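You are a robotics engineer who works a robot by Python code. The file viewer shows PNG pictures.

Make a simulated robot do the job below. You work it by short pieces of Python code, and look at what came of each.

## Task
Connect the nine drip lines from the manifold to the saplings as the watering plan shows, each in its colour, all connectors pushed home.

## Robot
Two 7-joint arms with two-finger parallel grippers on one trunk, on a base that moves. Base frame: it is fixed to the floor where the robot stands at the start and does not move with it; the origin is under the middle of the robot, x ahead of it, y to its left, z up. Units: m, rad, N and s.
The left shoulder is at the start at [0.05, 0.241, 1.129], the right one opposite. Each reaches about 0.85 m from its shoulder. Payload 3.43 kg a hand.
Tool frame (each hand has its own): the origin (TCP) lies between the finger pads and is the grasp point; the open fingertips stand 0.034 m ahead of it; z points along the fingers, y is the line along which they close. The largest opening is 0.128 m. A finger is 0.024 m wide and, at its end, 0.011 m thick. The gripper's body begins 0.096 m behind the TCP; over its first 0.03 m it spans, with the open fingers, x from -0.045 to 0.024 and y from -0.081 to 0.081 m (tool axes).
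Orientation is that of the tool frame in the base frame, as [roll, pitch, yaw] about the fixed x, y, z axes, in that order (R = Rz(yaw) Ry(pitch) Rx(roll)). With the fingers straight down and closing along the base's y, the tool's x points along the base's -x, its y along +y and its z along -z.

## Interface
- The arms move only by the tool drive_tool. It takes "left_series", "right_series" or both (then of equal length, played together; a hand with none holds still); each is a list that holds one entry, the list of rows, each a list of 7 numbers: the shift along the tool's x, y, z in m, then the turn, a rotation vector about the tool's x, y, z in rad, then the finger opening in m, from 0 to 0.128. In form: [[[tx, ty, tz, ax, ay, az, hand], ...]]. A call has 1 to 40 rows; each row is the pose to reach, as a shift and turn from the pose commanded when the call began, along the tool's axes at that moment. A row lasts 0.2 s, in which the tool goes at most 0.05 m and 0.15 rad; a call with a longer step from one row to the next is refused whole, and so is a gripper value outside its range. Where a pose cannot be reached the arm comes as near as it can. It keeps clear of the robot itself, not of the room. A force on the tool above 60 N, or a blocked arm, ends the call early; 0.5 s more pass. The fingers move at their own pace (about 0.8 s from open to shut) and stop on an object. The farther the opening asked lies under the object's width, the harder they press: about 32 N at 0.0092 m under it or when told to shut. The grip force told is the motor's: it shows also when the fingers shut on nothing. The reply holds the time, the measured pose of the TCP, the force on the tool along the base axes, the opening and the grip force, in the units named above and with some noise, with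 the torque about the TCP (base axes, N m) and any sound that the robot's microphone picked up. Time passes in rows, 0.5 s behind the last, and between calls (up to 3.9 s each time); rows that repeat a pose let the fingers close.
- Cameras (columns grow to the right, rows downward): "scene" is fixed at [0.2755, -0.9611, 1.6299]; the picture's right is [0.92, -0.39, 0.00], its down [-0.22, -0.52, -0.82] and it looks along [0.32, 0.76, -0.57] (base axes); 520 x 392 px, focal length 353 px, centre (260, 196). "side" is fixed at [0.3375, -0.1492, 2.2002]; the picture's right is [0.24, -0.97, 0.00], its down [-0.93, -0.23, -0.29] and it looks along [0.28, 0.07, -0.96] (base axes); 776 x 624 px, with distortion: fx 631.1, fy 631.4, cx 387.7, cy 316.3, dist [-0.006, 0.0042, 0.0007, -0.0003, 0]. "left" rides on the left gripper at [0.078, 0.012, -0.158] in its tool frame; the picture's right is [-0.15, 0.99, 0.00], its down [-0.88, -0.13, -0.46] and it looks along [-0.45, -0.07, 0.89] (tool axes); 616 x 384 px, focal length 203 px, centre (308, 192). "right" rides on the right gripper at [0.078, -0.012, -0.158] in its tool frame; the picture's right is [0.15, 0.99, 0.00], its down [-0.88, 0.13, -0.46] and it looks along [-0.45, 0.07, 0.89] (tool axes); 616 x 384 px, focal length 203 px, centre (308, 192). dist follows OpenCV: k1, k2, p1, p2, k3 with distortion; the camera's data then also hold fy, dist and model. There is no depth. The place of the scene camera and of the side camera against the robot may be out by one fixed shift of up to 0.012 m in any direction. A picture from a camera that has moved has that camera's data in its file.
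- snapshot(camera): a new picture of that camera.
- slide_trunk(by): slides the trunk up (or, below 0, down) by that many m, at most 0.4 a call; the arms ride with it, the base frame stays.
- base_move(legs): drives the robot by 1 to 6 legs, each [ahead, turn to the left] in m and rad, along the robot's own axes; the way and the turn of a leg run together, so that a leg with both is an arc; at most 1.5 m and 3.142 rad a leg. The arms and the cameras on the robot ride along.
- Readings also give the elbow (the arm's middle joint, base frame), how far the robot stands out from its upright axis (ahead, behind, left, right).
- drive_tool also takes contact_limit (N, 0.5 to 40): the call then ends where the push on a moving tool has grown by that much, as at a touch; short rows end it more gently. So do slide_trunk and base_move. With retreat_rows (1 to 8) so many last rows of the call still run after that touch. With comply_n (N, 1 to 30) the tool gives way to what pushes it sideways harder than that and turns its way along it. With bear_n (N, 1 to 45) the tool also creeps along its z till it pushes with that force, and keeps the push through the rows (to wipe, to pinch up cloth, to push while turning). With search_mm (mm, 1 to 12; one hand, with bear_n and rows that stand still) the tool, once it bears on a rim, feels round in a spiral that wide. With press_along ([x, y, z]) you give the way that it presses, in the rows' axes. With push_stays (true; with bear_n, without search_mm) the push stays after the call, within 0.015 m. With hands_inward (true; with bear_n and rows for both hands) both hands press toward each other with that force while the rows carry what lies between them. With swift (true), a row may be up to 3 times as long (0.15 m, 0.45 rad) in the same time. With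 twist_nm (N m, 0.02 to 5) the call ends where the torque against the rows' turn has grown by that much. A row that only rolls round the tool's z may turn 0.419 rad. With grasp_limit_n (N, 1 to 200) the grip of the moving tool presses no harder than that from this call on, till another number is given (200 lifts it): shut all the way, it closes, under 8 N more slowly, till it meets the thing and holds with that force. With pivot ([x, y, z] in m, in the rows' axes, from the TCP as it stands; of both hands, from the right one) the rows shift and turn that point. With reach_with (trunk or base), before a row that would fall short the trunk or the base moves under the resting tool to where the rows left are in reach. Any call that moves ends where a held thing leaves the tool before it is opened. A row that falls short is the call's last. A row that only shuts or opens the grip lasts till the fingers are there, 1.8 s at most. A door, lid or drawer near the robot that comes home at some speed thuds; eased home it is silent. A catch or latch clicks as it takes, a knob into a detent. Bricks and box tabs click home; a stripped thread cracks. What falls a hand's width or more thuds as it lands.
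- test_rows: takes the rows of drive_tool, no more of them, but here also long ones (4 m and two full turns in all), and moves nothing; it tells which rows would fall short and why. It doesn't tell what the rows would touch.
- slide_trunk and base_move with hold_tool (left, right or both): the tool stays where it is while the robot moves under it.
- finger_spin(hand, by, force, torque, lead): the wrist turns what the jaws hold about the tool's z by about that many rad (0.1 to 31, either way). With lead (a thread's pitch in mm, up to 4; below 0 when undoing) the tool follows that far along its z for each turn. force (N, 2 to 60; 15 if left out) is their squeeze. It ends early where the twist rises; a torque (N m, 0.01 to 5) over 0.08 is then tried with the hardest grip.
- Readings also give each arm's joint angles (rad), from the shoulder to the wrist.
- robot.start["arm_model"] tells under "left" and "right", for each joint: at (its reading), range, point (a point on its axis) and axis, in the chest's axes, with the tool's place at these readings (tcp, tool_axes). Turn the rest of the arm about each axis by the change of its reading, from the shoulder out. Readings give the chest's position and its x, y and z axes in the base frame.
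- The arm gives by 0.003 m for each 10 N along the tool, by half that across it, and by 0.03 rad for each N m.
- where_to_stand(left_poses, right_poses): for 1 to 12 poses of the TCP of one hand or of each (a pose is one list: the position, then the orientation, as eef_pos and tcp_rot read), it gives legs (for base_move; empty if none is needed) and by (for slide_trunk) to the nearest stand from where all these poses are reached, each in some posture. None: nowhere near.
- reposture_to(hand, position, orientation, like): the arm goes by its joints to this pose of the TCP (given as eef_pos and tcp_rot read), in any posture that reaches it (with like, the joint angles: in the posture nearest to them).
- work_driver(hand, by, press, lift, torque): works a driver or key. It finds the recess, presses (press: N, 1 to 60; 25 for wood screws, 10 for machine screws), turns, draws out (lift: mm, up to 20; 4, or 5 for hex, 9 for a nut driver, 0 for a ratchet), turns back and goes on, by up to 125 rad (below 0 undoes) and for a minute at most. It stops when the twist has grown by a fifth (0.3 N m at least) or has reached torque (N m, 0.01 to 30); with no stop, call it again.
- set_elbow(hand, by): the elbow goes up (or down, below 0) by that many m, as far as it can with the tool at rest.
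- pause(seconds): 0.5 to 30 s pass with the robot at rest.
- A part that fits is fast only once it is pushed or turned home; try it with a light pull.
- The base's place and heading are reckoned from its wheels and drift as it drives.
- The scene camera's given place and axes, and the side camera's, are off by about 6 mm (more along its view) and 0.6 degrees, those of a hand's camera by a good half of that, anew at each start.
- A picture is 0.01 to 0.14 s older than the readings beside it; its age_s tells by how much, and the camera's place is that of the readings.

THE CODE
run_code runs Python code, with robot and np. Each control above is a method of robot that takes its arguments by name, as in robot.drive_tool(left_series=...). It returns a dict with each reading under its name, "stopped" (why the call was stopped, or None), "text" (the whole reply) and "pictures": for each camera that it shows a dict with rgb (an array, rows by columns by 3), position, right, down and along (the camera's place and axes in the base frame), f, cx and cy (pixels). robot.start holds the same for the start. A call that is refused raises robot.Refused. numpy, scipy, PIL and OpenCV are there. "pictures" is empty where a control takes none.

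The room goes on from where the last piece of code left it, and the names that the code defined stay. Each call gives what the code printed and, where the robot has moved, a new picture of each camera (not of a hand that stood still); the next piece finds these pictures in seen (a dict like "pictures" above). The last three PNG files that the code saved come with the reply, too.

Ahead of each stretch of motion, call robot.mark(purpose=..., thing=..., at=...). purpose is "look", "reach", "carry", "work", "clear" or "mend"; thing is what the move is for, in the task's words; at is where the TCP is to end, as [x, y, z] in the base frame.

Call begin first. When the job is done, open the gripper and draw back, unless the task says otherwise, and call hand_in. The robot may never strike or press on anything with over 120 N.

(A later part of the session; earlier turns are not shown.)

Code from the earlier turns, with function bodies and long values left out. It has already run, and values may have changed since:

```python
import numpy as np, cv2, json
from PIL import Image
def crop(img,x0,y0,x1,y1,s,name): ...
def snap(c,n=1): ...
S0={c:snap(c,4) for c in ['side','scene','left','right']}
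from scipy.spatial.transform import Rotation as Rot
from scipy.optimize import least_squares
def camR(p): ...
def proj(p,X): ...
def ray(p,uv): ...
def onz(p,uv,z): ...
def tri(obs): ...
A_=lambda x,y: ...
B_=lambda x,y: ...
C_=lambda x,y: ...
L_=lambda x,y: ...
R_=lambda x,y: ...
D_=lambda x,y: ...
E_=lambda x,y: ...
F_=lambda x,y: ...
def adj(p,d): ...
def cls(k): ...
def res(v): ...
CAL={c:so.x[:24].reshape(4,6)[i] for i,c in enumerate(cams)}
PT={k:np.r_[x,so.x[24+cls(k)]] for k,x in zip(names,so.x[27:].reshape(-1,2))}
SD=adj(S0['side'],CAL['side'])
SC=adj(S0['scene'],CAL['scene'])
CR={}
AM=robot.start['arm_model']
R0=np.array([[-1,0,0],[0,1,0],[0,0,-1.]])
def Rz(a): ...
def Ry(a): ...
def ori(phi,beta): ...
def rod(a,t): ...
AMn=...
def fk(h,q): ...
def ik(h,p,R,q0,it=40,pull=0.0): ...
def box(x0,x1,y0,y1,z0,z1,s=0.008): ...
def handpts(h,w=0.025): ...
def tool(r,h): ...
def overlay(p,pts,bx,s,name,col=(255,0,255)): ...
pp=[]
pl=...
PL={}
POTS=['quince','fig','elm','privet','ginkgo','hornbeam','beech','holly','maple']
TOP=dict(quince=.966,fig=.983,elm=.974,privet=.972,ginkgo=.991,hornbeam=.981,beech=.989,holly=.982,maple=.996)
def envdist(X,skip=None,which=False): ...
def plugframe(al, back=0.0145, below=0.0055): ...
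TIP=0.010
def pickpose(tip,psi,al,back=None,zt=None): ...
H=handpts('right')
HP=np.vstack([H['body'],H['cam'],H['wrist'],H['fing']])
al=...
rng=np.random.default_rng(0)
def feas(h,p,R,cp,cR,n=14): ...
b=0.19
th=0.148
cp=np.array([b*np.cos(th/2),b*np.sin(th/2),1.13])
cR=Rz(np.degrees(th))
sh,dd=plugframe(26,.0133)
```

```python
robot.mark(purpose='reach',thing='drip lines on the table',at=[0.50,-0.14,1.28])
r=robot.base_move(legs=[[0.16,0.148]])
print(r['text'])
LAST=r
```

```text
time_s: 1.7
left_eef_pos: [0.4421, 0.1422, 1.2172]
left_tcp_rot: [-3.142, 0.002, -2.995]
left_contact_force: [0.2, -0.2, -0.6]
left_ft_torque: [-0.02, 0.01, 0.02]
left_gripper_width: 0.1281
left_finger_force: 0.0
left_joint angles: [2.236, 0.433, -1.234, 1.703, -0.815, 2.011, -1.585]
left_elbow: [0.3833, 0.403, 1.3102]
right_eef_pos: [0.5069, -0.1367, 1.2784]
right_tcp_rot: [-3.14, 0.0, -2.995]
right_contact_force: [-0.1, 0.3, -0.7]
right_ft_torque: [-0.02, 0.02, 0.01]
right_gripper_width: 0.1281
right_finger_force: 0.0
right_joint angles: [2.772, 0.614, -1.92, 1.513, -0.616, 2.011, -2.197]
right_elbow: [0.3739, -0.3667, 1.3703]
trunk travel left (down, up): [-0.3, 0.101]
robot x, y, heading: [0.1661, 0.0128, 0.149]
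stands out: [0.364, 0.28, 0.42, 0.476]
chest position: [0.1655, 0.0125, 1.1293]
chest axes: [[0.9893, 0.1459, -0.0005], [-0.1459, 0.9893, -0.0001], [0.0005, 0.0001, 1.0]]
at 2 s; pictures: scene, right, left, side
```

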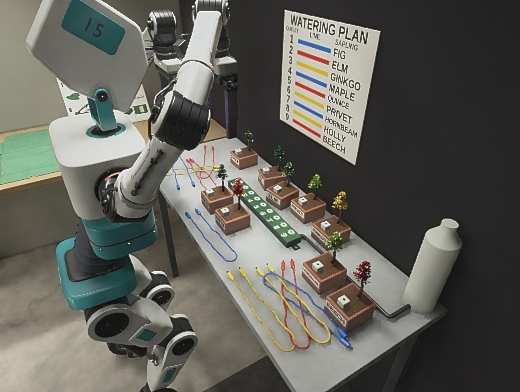

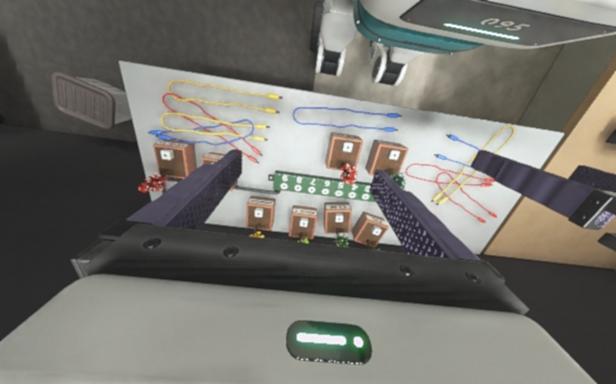

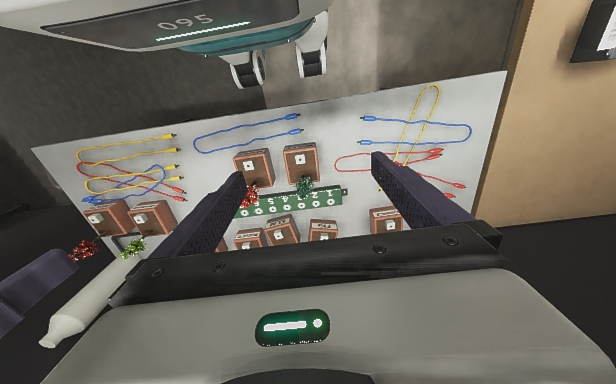

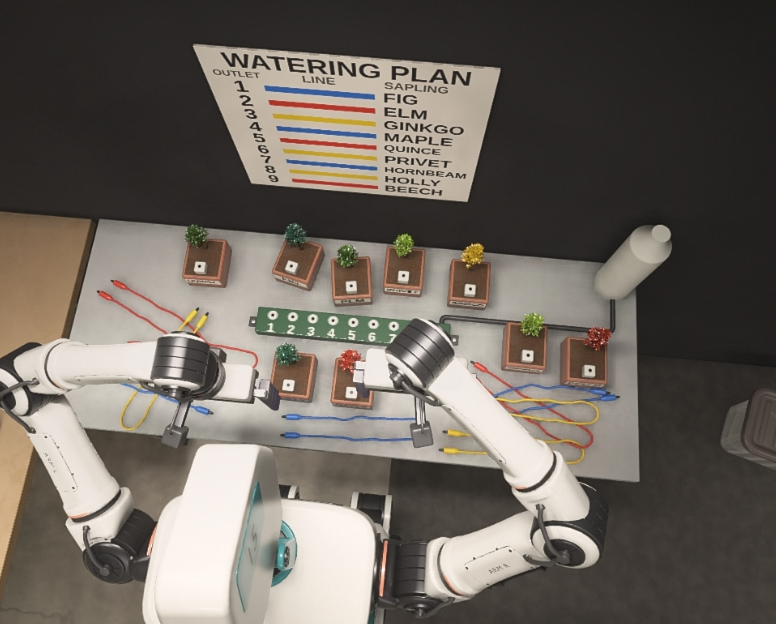

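```python
def snap(c,n=2,verbose=False):
    ps=[robot.snapshot(camera=c)['pictures'][c] for i in range(n)]
    p=dict(ps[0]); p['rgb']=np.mean([q['rgb'] for q in ps],0).round().astype(np.uint8)
    for k in('position','right','down','along'): p[k]=np.mean([q[k] for q in ps],0)
    if verbose: print(c,[ (q['position'],q['along']) for q in ps])
    p['cam']=c
    return p
S1={c:snap(c,4,True) for c in['left','right']}
im=Image.fromarray(S1['left']['rgb'][140:260,220:420]).rotate(180).resize((1400,840),Image.LANCZOS); im.save('a.png')
im=Image.fromarray(S1['right']['rgb'][125:255,140:420]).rotate(180).resize((1400,650),Image.LANCZOS); im.save('b.png')
SOCK=[f'o{i}' for i in range(1,10)]+POTS
overlay(S1['left'],np.array([PT[k] for k in SOCK]),(70,100,480,260),3.6,'c.png')
for h in('left','right'):
    p,R=tool(LAST,h); print(R.T@(S1[h]['position']-p), R.T@camR(S1[h]))
```

```text
left [(array([0.3632, 0.1425, 1.376 ]), array([ 0.4563, -0.0005, -0.8898])), (array([0.3632, 0.1425, 1.376 ]), array([ 0.4563, -0.0005, -0.8898])), (array([0.3632, 0.1425, 1.376 ]), array([ 0.4563, -0.0005, -0.8898])), (array([0.3632, 0.1425, 1.376 ]), array([ 0.4563, -0.0005, -0.8898]))]
right [(array([ 0.4313, -0.1586,  1.4381]), array([ 0.437 ,  0.1315, -0.8897])), (array([ 0.4313, -0.1586,  1.4381]), array([ 0.437 ,  0.1315, -0.8897])), (array([ 0.4313, -0.1586,  1.4381]), array([ 0.437 ,  0.1315, -0.8897])), (array([ 0.4313, -0.1586,  1.4381]), array([ 0.437 ,  0.1315, -0.8897]))]
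[ 0.0777  0.0119 -0.159 ] [[-0.1462 -0.8812 -0.4496]
 [ 0.9893 -0.1297 -0.0675]
 [ 0.0012 -0.4546  0.8907]]
[ 0.078  -0.0109 -0.1597] [[ 0.1459 -0.8802 -0.4516]
 [ 0.9893  0.1293  0.0677]
 [-0.0012 -0.4566  0.8897]]
at 2 s; pictures: a.png, b.png, c.png
```

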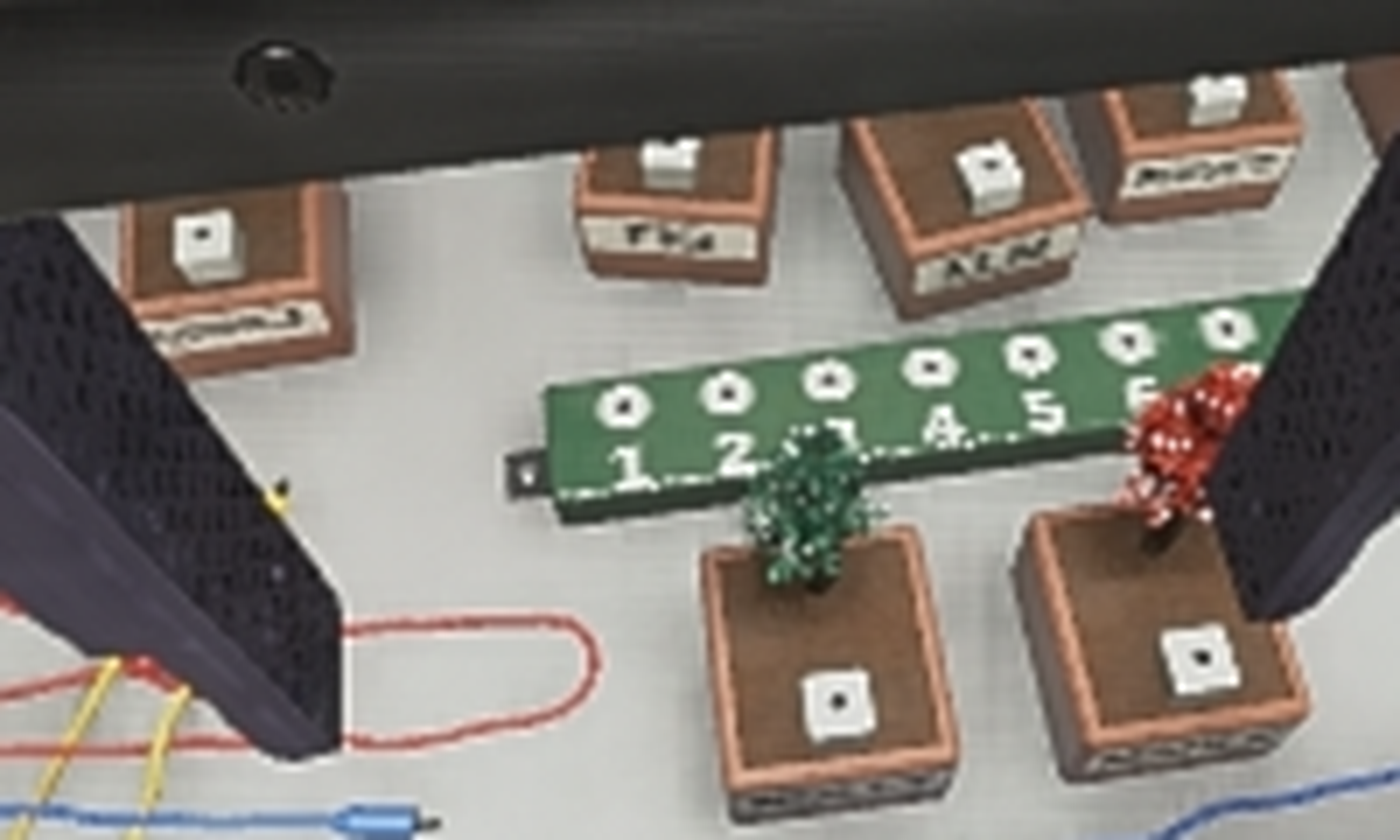

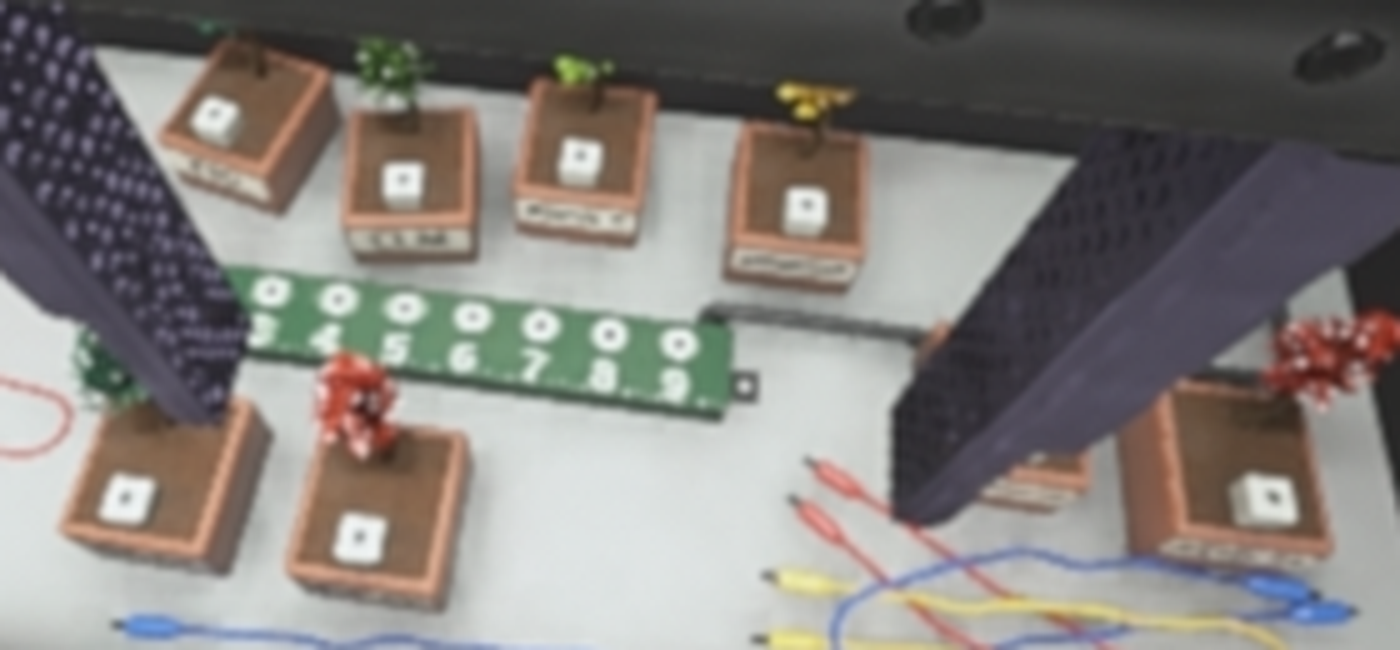

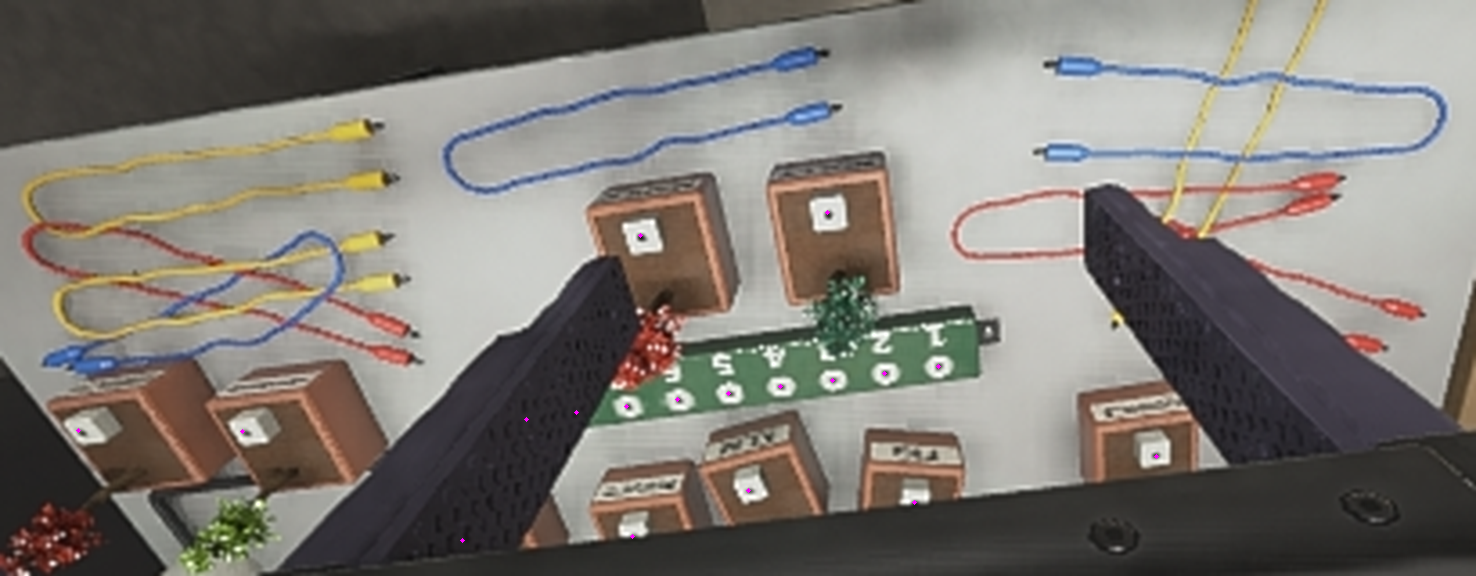

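```python
from scipy import ndimage as ndi
def findhole(p,uv,rad):
    # dark dot inside a white area near uv; rad = hole radius in px
    g=p['rgb'].astype(float).min(2); s=6; W=int(np.ceil(rad*2.2+4)); x0=int(uv[0])-W; y0=int(uv[1])-W
    if x0<0 or y0<0 or x0+2*W+1>g.shape[1] or y0+2*W+1>g.shape[0]: return None
    G=cv2.resize(g[y0:y0+2*W+1,x0:x0+2*W+1],None,fx=s,fy=s,interpolation=cv2.INTER_CUBIC)
    from skimage.morphology import reconstruction
def fillholes(G):
    m=np.full_like(G,G.max()); m[0]=G[0];m[-1]=G[-1];m[:,0]=G[:,0];m[:,-1]=G[:,-1]
    k=np.ones((3,3),np.uint8)
    for i in range(400):
        n=np.maximum(cv2.erode(m,k),G)
        if np.array_equal(n,m): break
        m=n
    return m
def findhole(p,uv,rad):
    g=p['rgb'].astype(np.float32).min(2); s=4; W=int(np.ceil(rad*3+4)); x0=int(uv[0])-W; y0=int(uv[1])-W
    if x0<0 or y0<0 or x0+2*W+1>g.shape[1] or y0+2*W+1>g.shape[0]: return None
    G=cv2.resize(g[y0:y0+2*W+1,x0:x0+2*W+1],None,fx=s,fy=s,interpolation=cv2.INTER_CUBIC)
    Fh=fillholes(G); D=Fh-G; lab,n=ndi.label(D>8); best=None
    for i in range(1,n+1):
        m=lab==i; dm=D[m].max()
        if dm<22 or Fh[m].mean()<125: continue
        w=np.where(m,np.clip(D-0.3*dm,0,0.5*dm),0); cy,cx=ndi.center_of_mass(w); u=np.array([x0+(cx+.5)/s,y0+(cy+.5)/s])
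        if np.linalg.norm(u-uv)<rad*1.5+2 and (best is None or dm>best[1]): best=(u,dm)
    return None if best is None else best[0]
CALH={'left':np.zeros(6),'right':np.zeros(6)}   # in camera axes
CALF={'side':CAL['side'].copy(),'scene':CAL['scene'].copy()}
def cal(p,CH=None,CF=None):
    CH=CH or CALH; CF=CF or CALF; c=p['cam']
    if c in CF: return adj(p,CF[c])
    R=camR(p); return adj(p,np.r_[R@CH[c][:3],R@CH[c][3:]])
for c in S0: S0[c]['cam']=c
VIEWS=[]
def addview(p,keys=None,pre=False,show=None):
    q=cal(p); o={}
    for k in keys or SOCK:
        z=(PT[k]-q['position'])@q['along']
        if z<0.08: continue
        uv=proj(q,PT[k])[0]; u=findhole(p,uv,0.003*p['f']/z)
        if u is not None: o[k]=u
    VIEWS.append(dict(p={k:v for k,v in p.items() if k!='rgb'},o=o,pre=pre))
    print(p['cam'],{k:tuple(np.round(u-proj(q,PT[k])[0],1).tolist()) for k,u in o.items()})
addview(S0['side']);addview(S0['scene']);addview(S1['left']);addview(S1['right']);addview(S0['left'],pre=True);addview(S0['right'],pre=True)
PDZ={k:0. for k in POTS}
def bundle(quiet=False):
    global CALH,CALF,SD,SC
    hv=[i for i,v in enumerate(VIEWS) if v['p']['cam'] in CALH]
    def unpack(v):
        CF={'side':v[0:6],'scene':v[6:12]}; CH={'left':v[12:18],'right':v[18:24]}
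        m=v[24:29]; P={f'o{i+1}':np.r_[m[0]+np.sin(m[2])*m[3]*(i-4),m[1]-np.cos(m[2])*m[3]*(i-4),m[4]] for i in range(9)}
        for i,k in enumerate(POTS): P[k]=np.r_[v[30+2*i:32+2*i],v[29]]
        return CF,CH,P,v[48:51],v[51:].reshape(-1,6)
    def res(v):
        CF,CH,P,pre,dv=unpack(v); r=[]
        for i,V in enumerate(VIEWS):
            q=cal(V['p'],CH,CF)
            if i in hv: q=adj(q,dv[hv.index(i)])
            if V['pre']: q=adj(q,np.r_[pre[:2],0,0,0,pre[2]])
            if V['o']: r+=list(((proj(q,[P[k] for k in V['o']])-np.array(list(V['o'].values())))/(0.2 if V['p']['cam']=='side' else 0.3)).ravel())
        for c in CF: r+=list(CF[c][:3]/.008)+list(CF[c][3:]/.008)
        for c in CH: r+=list(CH[c][:3]/.0025)+list(CH[c][3:]/.004)
        r+=list(pre/.003)+list((dv/[.0005,.0005,.0005,.001,.001,.001]).ravel())
        return np.array(r)
    v0=np.r_[CALF['side'],CALF['scene'],CALH['left'],CALH['right'],PT['o5'][:2],.148,.046,PT['o5'][2],PT['elm'][2],np.ravel([PT[k][:2] for k in POTS]),np.zeros(3+6*len(hv))]
    so=least_squares(res,v0,loss='soft_l1',x_scale=.001,max_nfev=12); CALF,CALH,P,pre,dv=unpack(so.x)
    ch={k:np.round((P[k]-PT[k])*1000,1).tolist() for k in('o1','o9','maple','ginkgo','quince','beech')}
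    PT.update(P); SD=cal(S0['side']); SC=cal(S0['scene'])
    sd=np.sqrt(np.diag(np.linalg.inv(so.jac.T@so.jac)))
    print('cost',round(so.cost,1),'n',len(so.fun),'change mm',ch)
    if not quiet: print(CALF,CALH,pre,'\nman',so.x[24:30],'sd',sd[24:30])
bundle()
for k in SOCK: print(k,PT[k])
```

```text
side {'o1': (0.1, 0.0), 'o2': (-0.1, 0.1), 'o3': (0.2, 0.1), 'o4': (0.1, -0.0), 'o5': (0.1, 0.0), 'o6': (0.1, 0.1), 'o7': (0.1, 0.1), 'o8': (0.1, 0.1), 'o9': (0.0, 0.2), 'quince': (0.1, 0.1), 'fig': (0.2, -0.0), 'elm': (0.1, 0.0), 'privet': (0.2, -0.0), 'ginkgo': (0.1, 0.0), 'hornbeam': (-0.3, -0.1), 'beech': (0.2, 0.1), 'holly': (0.2, 0.1), 'maple': (0.2, 0.1)}
scene {'o2': (-0.1, 0.4), 'o3': (0.2, -0.0), 'o4': (0.2, 0.1), 'o5': (0.2, 0.1), 'o6': (-0.1, -0.2), 'o7': (0.1, 0.1), 'o8': (0.0, 0.0), 'o9': (0.1, -0.0), 'elm': (-0.0, 0.3), 'privet': (0.2, 0.2), 'ginkgo': (0.1, -0.1), 'hornbeam': (-0.0, -0.1), 'beech': (0.2, 0.0), 'holly': (-0.1, -0.4), 'maple': (0.0, -0.3)}
left {'o1': (0.4, 0.3), 'o2': (0.5, 0.2), 'o3': (0.4, 0.2), 'o4': (0.5, 0.3), 'o5': (0.7, 0.4), 'o6': (0.7, 0.3), 'o7': (0.7, 0.4), 'quince': (-0.0, -0.0), 'elm': (0.7, 0.2), 'hornbeam': (1.4, 0.8), 'beech': (1.2, 0.9), 'holly': (0.4, 0.8), 'maple': (0.5, 0.7)}
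right {'o3': (0.8, 0.4), 'o4': (0.7, 0.6), 'o5': (0.8, 0.6), 'o6': (0.6, 0.5), 'o7': (0.6, 0.7), 'o8': (0.6, 0.6), 'o9': (0.5, 0.5), 'fig': (0.8, 0.6), 'elm': (0.8, 0.6), 'privet': (0.7, 0.8), 'ginkgo': (0.4, 0.8), 'beech': (-0.4, 0.8), 'holly': (1.1, 0.3), 'maple': (0.8, 0.3)}
left {'o1': (-0.4, -0.5), 'holly': (-0.4, -0.1), 'maple': (-0.3, -0.2)}
right {'hornbeam': (0.3, -0.1), 'beech': (-0.1, -0.0), 'maple': (0.6, -0.3)}
cost 7.9 n 183 change mm {'o1': [2.4, 2.0, 0.4], 'o9': [2.4, 1.7, 0.4], 'maple': [2.0, 1.2, 1.0], 'ginkgo': [2.8, 1.7, 1.0], 'quince': [1.9, 2.0, 1.0], 'beech': [2.8, 0.9, 1.0]}
{'side': array([-0.0017,  0.0062,  0.004 ,  0.0013,  0.0004,  0.0027]), 'scene': array([-0.0022, -0.0002, -0.0066, -0.0082, -0.0071,  0.0061])} {'left': array([ 0.0001, -0.0001, -0.003 , -0.0018,  0.0011,  0.0017]), 'right': array([-0.0008,  0.0003,  0.0026, -0.0015, -0.0006,  0.0008])} [0.002  0.0013 0.0005] 
man [0.7057 0.0312 0.1481 0.0461 0.8313 0.8816] sd [0.0034 0.0024 0.0032 0.0003 0.0052 0.0048]
o1 [0.6785 0.2136 0.8313]
o2 [0.6853 0.168  0.8313]
o3 [0.6921 0.1224 0.8313]
o4 [0.6989 0.0768 0.8313]
o5 [0.7057 0.0312 0.8313]
o6 [ 0.7125 -0.0143  0.8313]
o7 [ 0.7193 -0.0599  0.8313]
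o8 [ 0.7261 -0.1055  0.8313]
o9 [ 0.7329 -0.1511  0.8313]
quince [0.7358 0.3937 0.8816]
fig [0.786  0.1935 0.8816]
elm [0.7726 0.0508 0.8816]
privet [ 0.8244 -0.0563  0.8816]
ginkgo [ 0.8293 -0.2077  0.8816]
hornbeam [ 0.7114 -0.359   0.8816]
beech [ 0.7109 -0.4935  0.8816]
holly [0.5254 0.1231 0.8816]
maple [ 0.5424 -0.0111  0.8816]
at 2 s; pictures: none, as the robot has not moved
```

```python
from scipy.interpolate import PchipInterpolator
CMD={h:None for h in('left','right')}
def pb(R):
    # heading phi, lean beta, roll gamma  with R = Rz(phi) Ry(-beta) Rx(gamma) R0
    e=Rot.from_matrix(R@R0.T).as_euler('ZYX',degrees=True); return e[0],-e[1],e[2]
def ori(phi,beta,gam=0): return Rot.from_euler('ZYX',[phi,-beta,gam],degrees=True).as_matrix()@R0
def W(p,phi,beta,w,gam=0): return np.r_[p,phi,beta,gam,w]
def state(h,phi_near=None):
    if CMD[h] is None:
        p,R=tool(LAST,h); a=pb(R); CMD[h]=np.r_[p,a,LAST[h+'_gripper_width']]
    s=CMD[h].copy()
    if phi_near is not None: s[3]+=360*np.round((phi_near-s[3])/360)
    return s
def dense(ws,n=400):
    ws=np.array(ws); d=np.diff(ws,axis=0)
    L=np.maximum(np.linalg.norm(d[:,:3],axis=1)/.05,np.radians(np.linalg.norm(d[:,3:6],axis=1))/.15)+1e-3
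    t=np.r_[0,np.cumsum(L)]; return PchipInterpolator(t,ws)(np.linspace(0,t[-1],n))
def rowsof(ws,v=0.04,om=0.135,n=None,ease=True):
    D=dense(ws); Rs=Rot.from_matrix([ori(*x[3:6]) for x in D])
    c=np.maximum(np.linalg.norm(np.diff(D[:,:3],axis=0),axis=1)/v,(Rs[:-1].inv()*Rs[1:]).magnitude()/om)+1e-9
    s=np.r_[0,np.cumsum(c)]; T=s[-1]
    for N in range(n or 1,200):
        k=np.arange(N); sp=np.minimum(1,np.minimum((k+1)/2.5,(N-k)/3.2)) if ease else np.ones(N)
        if sp.sum()>=T: break
    u=np.cumsum(sp)/sp.sum()*T
    return np.array([np.interp(u,s,D[:,j]) for j in range(7)]).T
def rel(s0,S):
    Ra=ori(*s0[3:6]); return [[*map(float,Ra.T@(x[:3]-s0[:3])),*map(float,Rot.from_matrix(Ra.T@ori(*x[3:6])).as_rotvec()),float(np.clip(x[6],0,.128))] for x in S]
def clearance(h,S,extra=None):
    best=(9,'',0)
    for i,x in enumerate(S):
        H=handpts(h,max(x[6],.012)); X=np.vstack(list(H.values())+([extra] if extra is not None else []))@ori(*x[3:6]).T+x[:3]
        d,w=envdist(X,which=True)
        if d<best[0]: best=(round(float(d),4),w,i)
    return best
def test(h,ws,n=38):
    s0=state(h); D=dense([s0]+list(ws),n+1)[1:]
    r=robot.test_rows(**{h+'_series':[rel(s0,D)]}); return r['text']
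def show(r,hs=('left','right')):
    print('t',r.get('time_s'),'stopped',r['stopped'])
    for h in hs:
        p,R=tool(r,h); print(h,p,np.round(pb(R),1),'F',r[h+'_contact_force'],'w',r[h+'_gripper_width'],r[h+'_finger_force'],'q',r[h+'_joint angles'],'el',r[h+'_elbow'])
    ks=set(robot.start.keys())
    ex={k:v for k,v in r.items() if k not in ks}
    if ex: print(ex)
    print('chest',r['chest position'])
print(state('left'),state('right'))
for k,(a,b) in pl.items():
    A=onz(SD,a,PT['o1'][2]-.0208);B=onz(SD,b,PT['o1'][2]-.0208); d=A-B; PL[k]=(A,np.degrees(np.arctan2(d[1],d[0])))
p,R,sh,dd=pickpose(PL['Bm1'][0],86,30); print(p,pb(R))
def inspose(k,phi,al,sh,up=0): 
    R=ori(phi,al); return PT[k]+[0,0,up]-R@sh
ws=[W(p+[0,-.1,.14],-94,-50,.03),W(p,-94,-60,.03),W(p+[0,-.01,.12],-85,-40,.03),W(inspose('maple',-45,30,sh,.04),-45,30,.03),W(inspose('maple',-45,30,sh),-45,30,.03)]
print(test('right',ws[:2])); print(test('right',ws))
```

```text
[0.4421 0.1422 1.2172 8.3991 0.1146 0.0233 0.1281] [ 0.5069 -0.1367  1.2784  8.3991 -0.     -0.0913  0.1281]
[0.4608 0.0835 0.8324] (np.float64(-94.0), np.float64(-59.999999999999986), np.float64(0.0))
right hand would fall short: row 26, 27, 28, 29, 30, 31, 32, 33, 34, 35, 36, 37 (row 26: joint 4 at its end (1 is at the shoulder); short by 0.008 m and 0.017 rad; another posture of the arm reaches the last pose; with reach_with the robot looks for a place from which the rows are in reach)
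right hand would fall short: row 15, 16, 17, 18, 19, 20, 21, 22, 31, 32, 33, 34, 35, 36, 37, 38 (row 15: joint 4 at its end (1 is at the shoulder); short by 0.017 m and 0.035 rad; another posture of the arm reaches the last pose; with reach_with the robot looks for a place from which the rows are in reach)
at 2 s; pictures: scene, side
```

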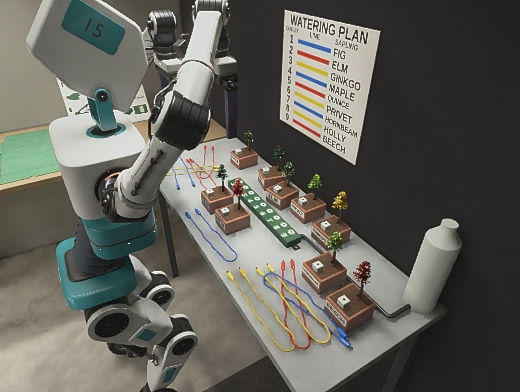

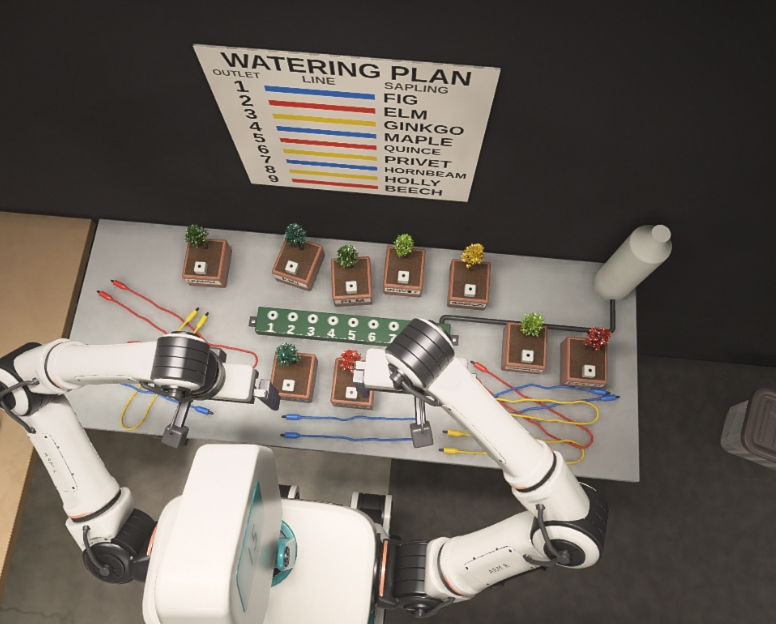

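```python
def shoulder(h):
    C=np.array(LAST['chest axes']).T; return np.array(LAST['chest position'])+C@AMn[h]['pt'][1]
def wristD(h,S): 
    d=[np.linalg.norm(x[:3]-ori(*x[3:6])[:,2]*.236-shoulder(h)) for x in S]; return round(min(d),3),round(max(d),3)
LOG=[]
def plan(h,ws,**k): 
    S=rowsof([state(h)]+list(ws),**k); return S
def check(h,ws,extra=None,**k):
    S=plan(h,ws,**k); print(h,'rows',len(S),'wristD',wristD(h,S),'clear',clearance(h,S,extra)); print('  ',test(h,ws))
def drive(SS,hold=0,**kw):
    global LAST
    n=max(len(S) for S in SS.values())+hold
    SS={h:np.vstack([S]+[S[-1:]]*(n-len(S))) for h,S in SS.items()}
    i=0
    while i<n:
        j=min(n,i+40)
        r=robot.drive_tool(**{h+'_series':[rel(state(h),S[i:j])] for h,S in SS.items()},**kw); LAST=r; LOG.append({k:v for k,v in r.items() if k!='pictures'})
        for h,S in SS.items(): CMD[h]=S[j-1].copy()
        if r['stopped'] or 'short' in r['text'] or any(k in kw for k in('bear_n','comply_n')):
            for h,S in SS.items(): resync(h,r)
            break
        i=j
    return r
def resync(h,r):
    p,R=tool(r,h); a=np.array(pb(R)); a[0]+=360*np.round((CMD[h][3]-a[0])/360); CMD[h][:3]=p; CMD[h][3:6]=a
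def go(hold=0,v=0.04,om=0.135,kw={},**hs):
    n=max(len(plan(h,ws,v=v,om=om)) for h,ws in hs.items())
    r=drive({h:plan(h,ws,v=v,om=om,n=n) for h,ws in hs.items()},hold=hold,**kw); show(r,list(hs)); return r
hov=p+[0,0,.05]
wr=[W([.49,.04,1.04],-55,-28,.06),W(hov,-94,-60,.032)]
wl=[W([.42,.42,1.10],75,-25,.06)]
check('right',wr); check('left',wl)
ws=wr+[W(p,-94,-60,.03),W(p+[.005,0,.11],-85,-35,.03),W(inspose('maple',-50,30,sh,.04),-50,30,.03),W(inspose('maple',-50,30,sh),-50,30,.03)]
check('right',ws)
p2,R2,sh2,dd2=pickpose(PL['Bm2'][0],92,26)
ws2=wr+[W(p2,-88,-64,.03),W(p2+[.1,-.02,.22],-85,-20,.03),W(inspose('o4',-82,26,sh2,.1),-82,26,.03),W(inspose('o4',-82,26,sh2),-82,26,.03)]
check('right',ws2)
```

```text
right rows 18 wristD (np.float64(0.255), np.float64(0.465)) clear (0.0128, 'p_holly', 16)
   every row is in reach
left rows 12 wristD (np.float64(0.392), np.float64(0.428)) clear (0.1908, 'c_holly', 3)
   every row is in reach
right rows 34 wristD (np.float64(0.247), np.float64(0.465)) clear (0.0026, 'c_maple', 31)
   right hand would fall short: row 30, 31, 32, 33, 34, 35, 36, 37, 38 (row 30: the arm would meet the other arm; short by 0.003 m and 0.035 rad; another posture of the arm reaches the last pose; with reach_with the robot looks for a place from which the rows are in reach)
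right rows 35 wristD (np.float64(0.246), np.float64(0.603)) clear (0.0132, 'p_elm', 34)
   right hand would fall short: row 34, 35, 36, 37, 38 (row 34: the arm would meet the robot's body; short by 0.022 m and 0.07 rad; no clear posture reaches the last pose from here; it does with the base 0.1 m ahead and 0.0 to the left; it does with the tool turned by [0.209, -0.14, 0.087] rad about the base axes; with reach_with the robot looks for a place from which the rows are in reach)
at 2 s; pictures: scene, side
```

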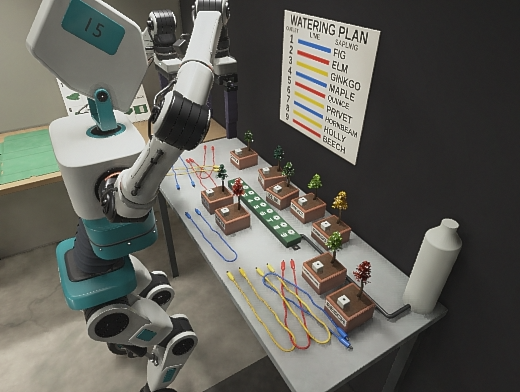

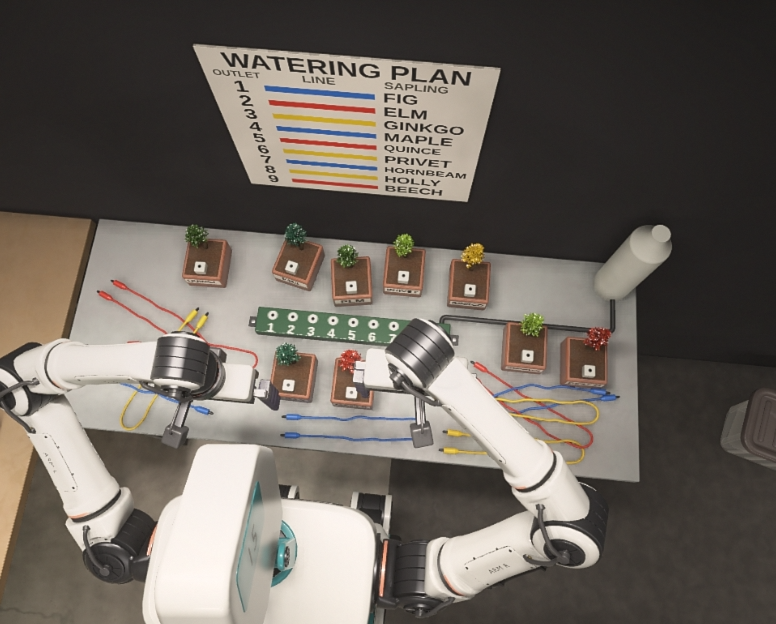

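```python
robot.mark(purpose='reach',thing='blue drip line for Maple',at=[float(x) for x in p])
r=drive({'right':plan('right',wr),'left':plan('left',wl,n=14)}); show(r); print(r['text'])
```

```text
t 5.8 stopped None
left [0.4214 0.4211 1.0998] [ 74.7 -25.3  -0.3] F [0.1, -0.4, 0.2] w 0.06 0.1 q [2.231, 1.422, -1.691, 1.777, -0.855, 2.016, -1.349] el [0.1895, 0.5668, 1.1664]
right [0.4625 0.0837 0.8823] [-94.1 -60.2  -0.1] F [0.8, 0.3, 0.3] w 0.0317 0.0 q [1.862, 0.583, -2.459, 2.412, -0.572, -0.435, -1.127] el [0.5311, -0.342, 1.1899]
{"left joints allow a turn about the tool's z of": [1.571, -4.363], "right joints allow a turn about the tool's z of": [6.283, -2.094]}
chest [0.1656, 0.0108, 1.128]
time_s: 5.8
left_eef_pos: [0.4214, 0.4211, 1.0998]
left_tcp_rot: [-3.137, -0.441, -1.838]
left_contact_force: [0.1, -0.4, 0.2]
left_ft_torque: [0.0, 0.01, -0.02]
left_gripper_width: 0.06
left_finger_force: 0.1
left_joint angles: [2.231, 1.422, -1.691, 1.777, -0.855, 2.016, -1.349]
left_elbow: [0.1895, 0.5668, 1.1664]
right_eef_pos: [0.4625, 0.0837, 0.8823]
right_tcp_rot: [-3.139, -1.05, 1.5]
right_contact_force: [0.8, 0.3, 0.3]
right_ft_torque: [0.03, 0.01, 0.01]
right_gripper_width: 0.0317
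right_finger_force: 0.0
right_joint angles: [1.862, 0.583, -2.459, 2.412, -0.572, -0.435, -1.127]
right_elbow: [0.5311, -0.342, 1.1899]
left joints allow a turn about the tool's z of: [1.571, -4.363]
right joints allow a turn about the tool's z of: [6.283, -2.094]
trunk travel left (down, up): [-0.3, 0.101]
robot x, y, heading: [0.1663, 0.0111, 0.145]
stands out: [0.404, 0.28, 0.602, 0.473]
chest position: [0.1656, 0.0108, 1.128]
chest axes: [[0.9893, 0.146, 0.0], [-0.146, 0.9893, 0.0], [0.0, 0.0, 1.0]]
at 6 s; pictures: scene, right, left, side
```

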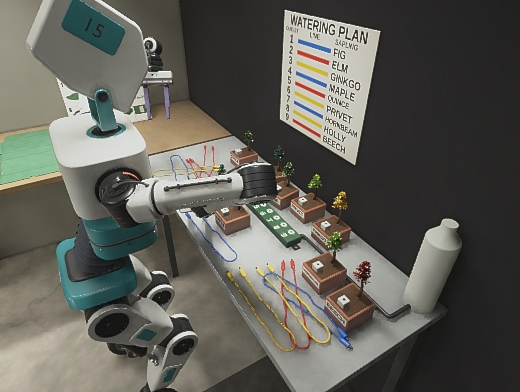

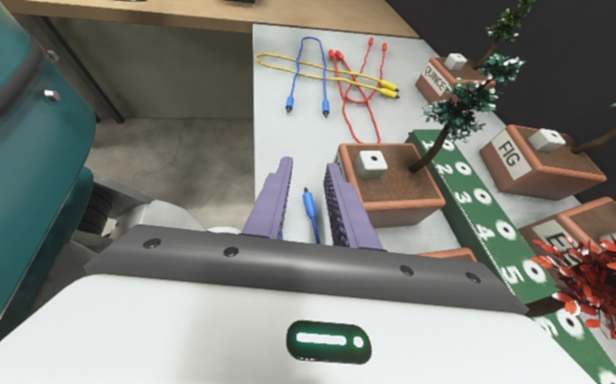

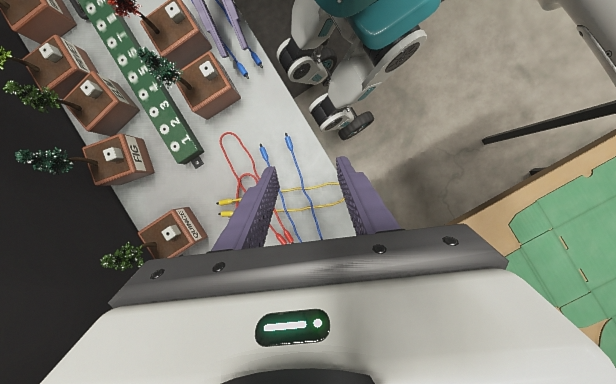

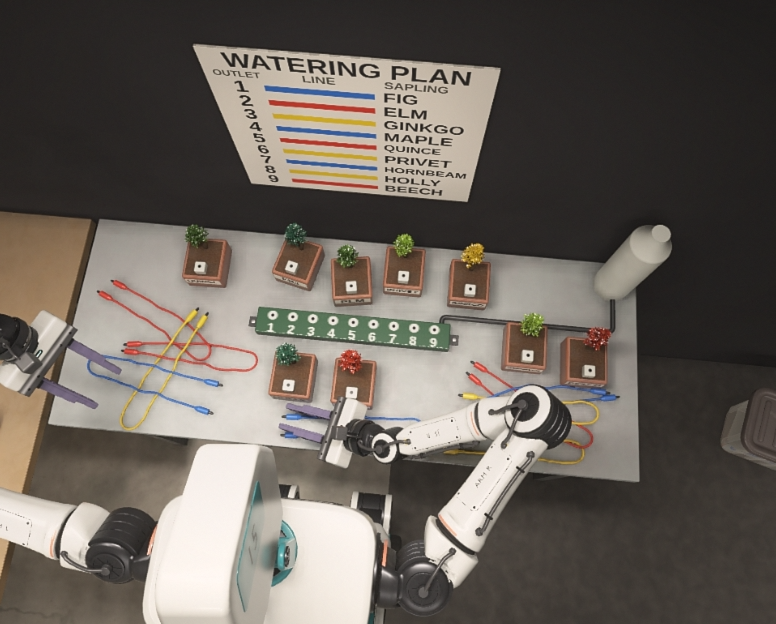

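```python
S2={c:snap(c,3) for c in['left','right','side']}
addview(S2['left']);addview(S2['right']); bundle()
crop(S2['right']['rgb'],250,135,400,255,9,'a.png')
crop(S2['left']['rgb'],170,0,290,100,10,'b.png')
crop(S2['side']['rgb'],265,385,385,475,10,'c.png')
for h in('left','right'):
    p_,R=tool(LAST,h); print(R.T@(S2[h]['position']-p_), R.T@camR(S2[h]))
```

```text
left {'o1': (-2.7, -0.2), 'o2': (-2.8, -0.2), 'o3': (-2.9, -0.4), 'o4': (-3.0, -0.5), 'o5': (-3.1, -0.5), 'o6': (-3.2, -0.7), 'o7': (-3.3, -0.8), 'o8': (-3.4, -0.9), 'o9': (-3.5, -1.0), 'quince': (-2.7, 0.2), 'fig': (-3.2, 0.1), 'elm': (-3.7, -0.3), 'privet': (-3.9, -0.7), 'holly': (-2.9, -0.6), 'maple': (-3.4, -1.1)}
right {'o1': (1.2, -2.2), 'o2': (1.3, -2.4), 'o3': (1.5, -2.6), 'o4': (1.7, -3.0), 'o5': (1.9, -3.4), 'o6': (2.1, -4.0), 'quince': (0.7, -1.5), 'fig': (0.7, -2.4), 'holly': (2.5, -3.0)}
cost 18.8 n 243 change mm {'o1': [0.6, 0.0, 1.2], 'o9': [0.5, 0.3, 1.2], 'maple': [0.6, 0.2, 0.8], 'ginkgo': [0.4, 0.3, 0.8], 'quince': [0.5, -0.1, 0.8], 'beech': [0.4, 0.4, 0.8]}
{'side': array([-0.0015,  0.0063,  0.004 ,  0.0015,  0.    ,  0.0025]), 'scene': array([-0.0019,  0.    , -0.0063, -0.0078, -0.0075,  0.006 ])} {'left': array([ 0.0013,  0.0004, -0.0022, -0.0027,  0.0014,  0.0026]), 'right': array([-0.0016,  0.0019,  0.0023, -0.0014,  0.0003,  0.0013])} [0.0012 0.0007 0.0004] 
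man [0.7062 0.0314 0.1479 0.046  0.8325 0.8824] sd [0.0017 0.0012 0.0027 0.0001 0.0021 0.002 ]
[ 0.0793  0.0106 -0.1594] [[-0.1443 -0.8811 -0.4503]
 [ 0.9895 -0.1287 -0.0653]
 [-0.0004 -0.455   0.8905]]
[ 0.0786 -0.0117 -0.1581] [[ 0.145  -0.8801 -0.4522]
 [ 0.9894  0.1291  0.066 ]
 [ 0.0003 -0.4569  0.8895]]
at 6 s; pictures: a.png, b.png, c.png
```

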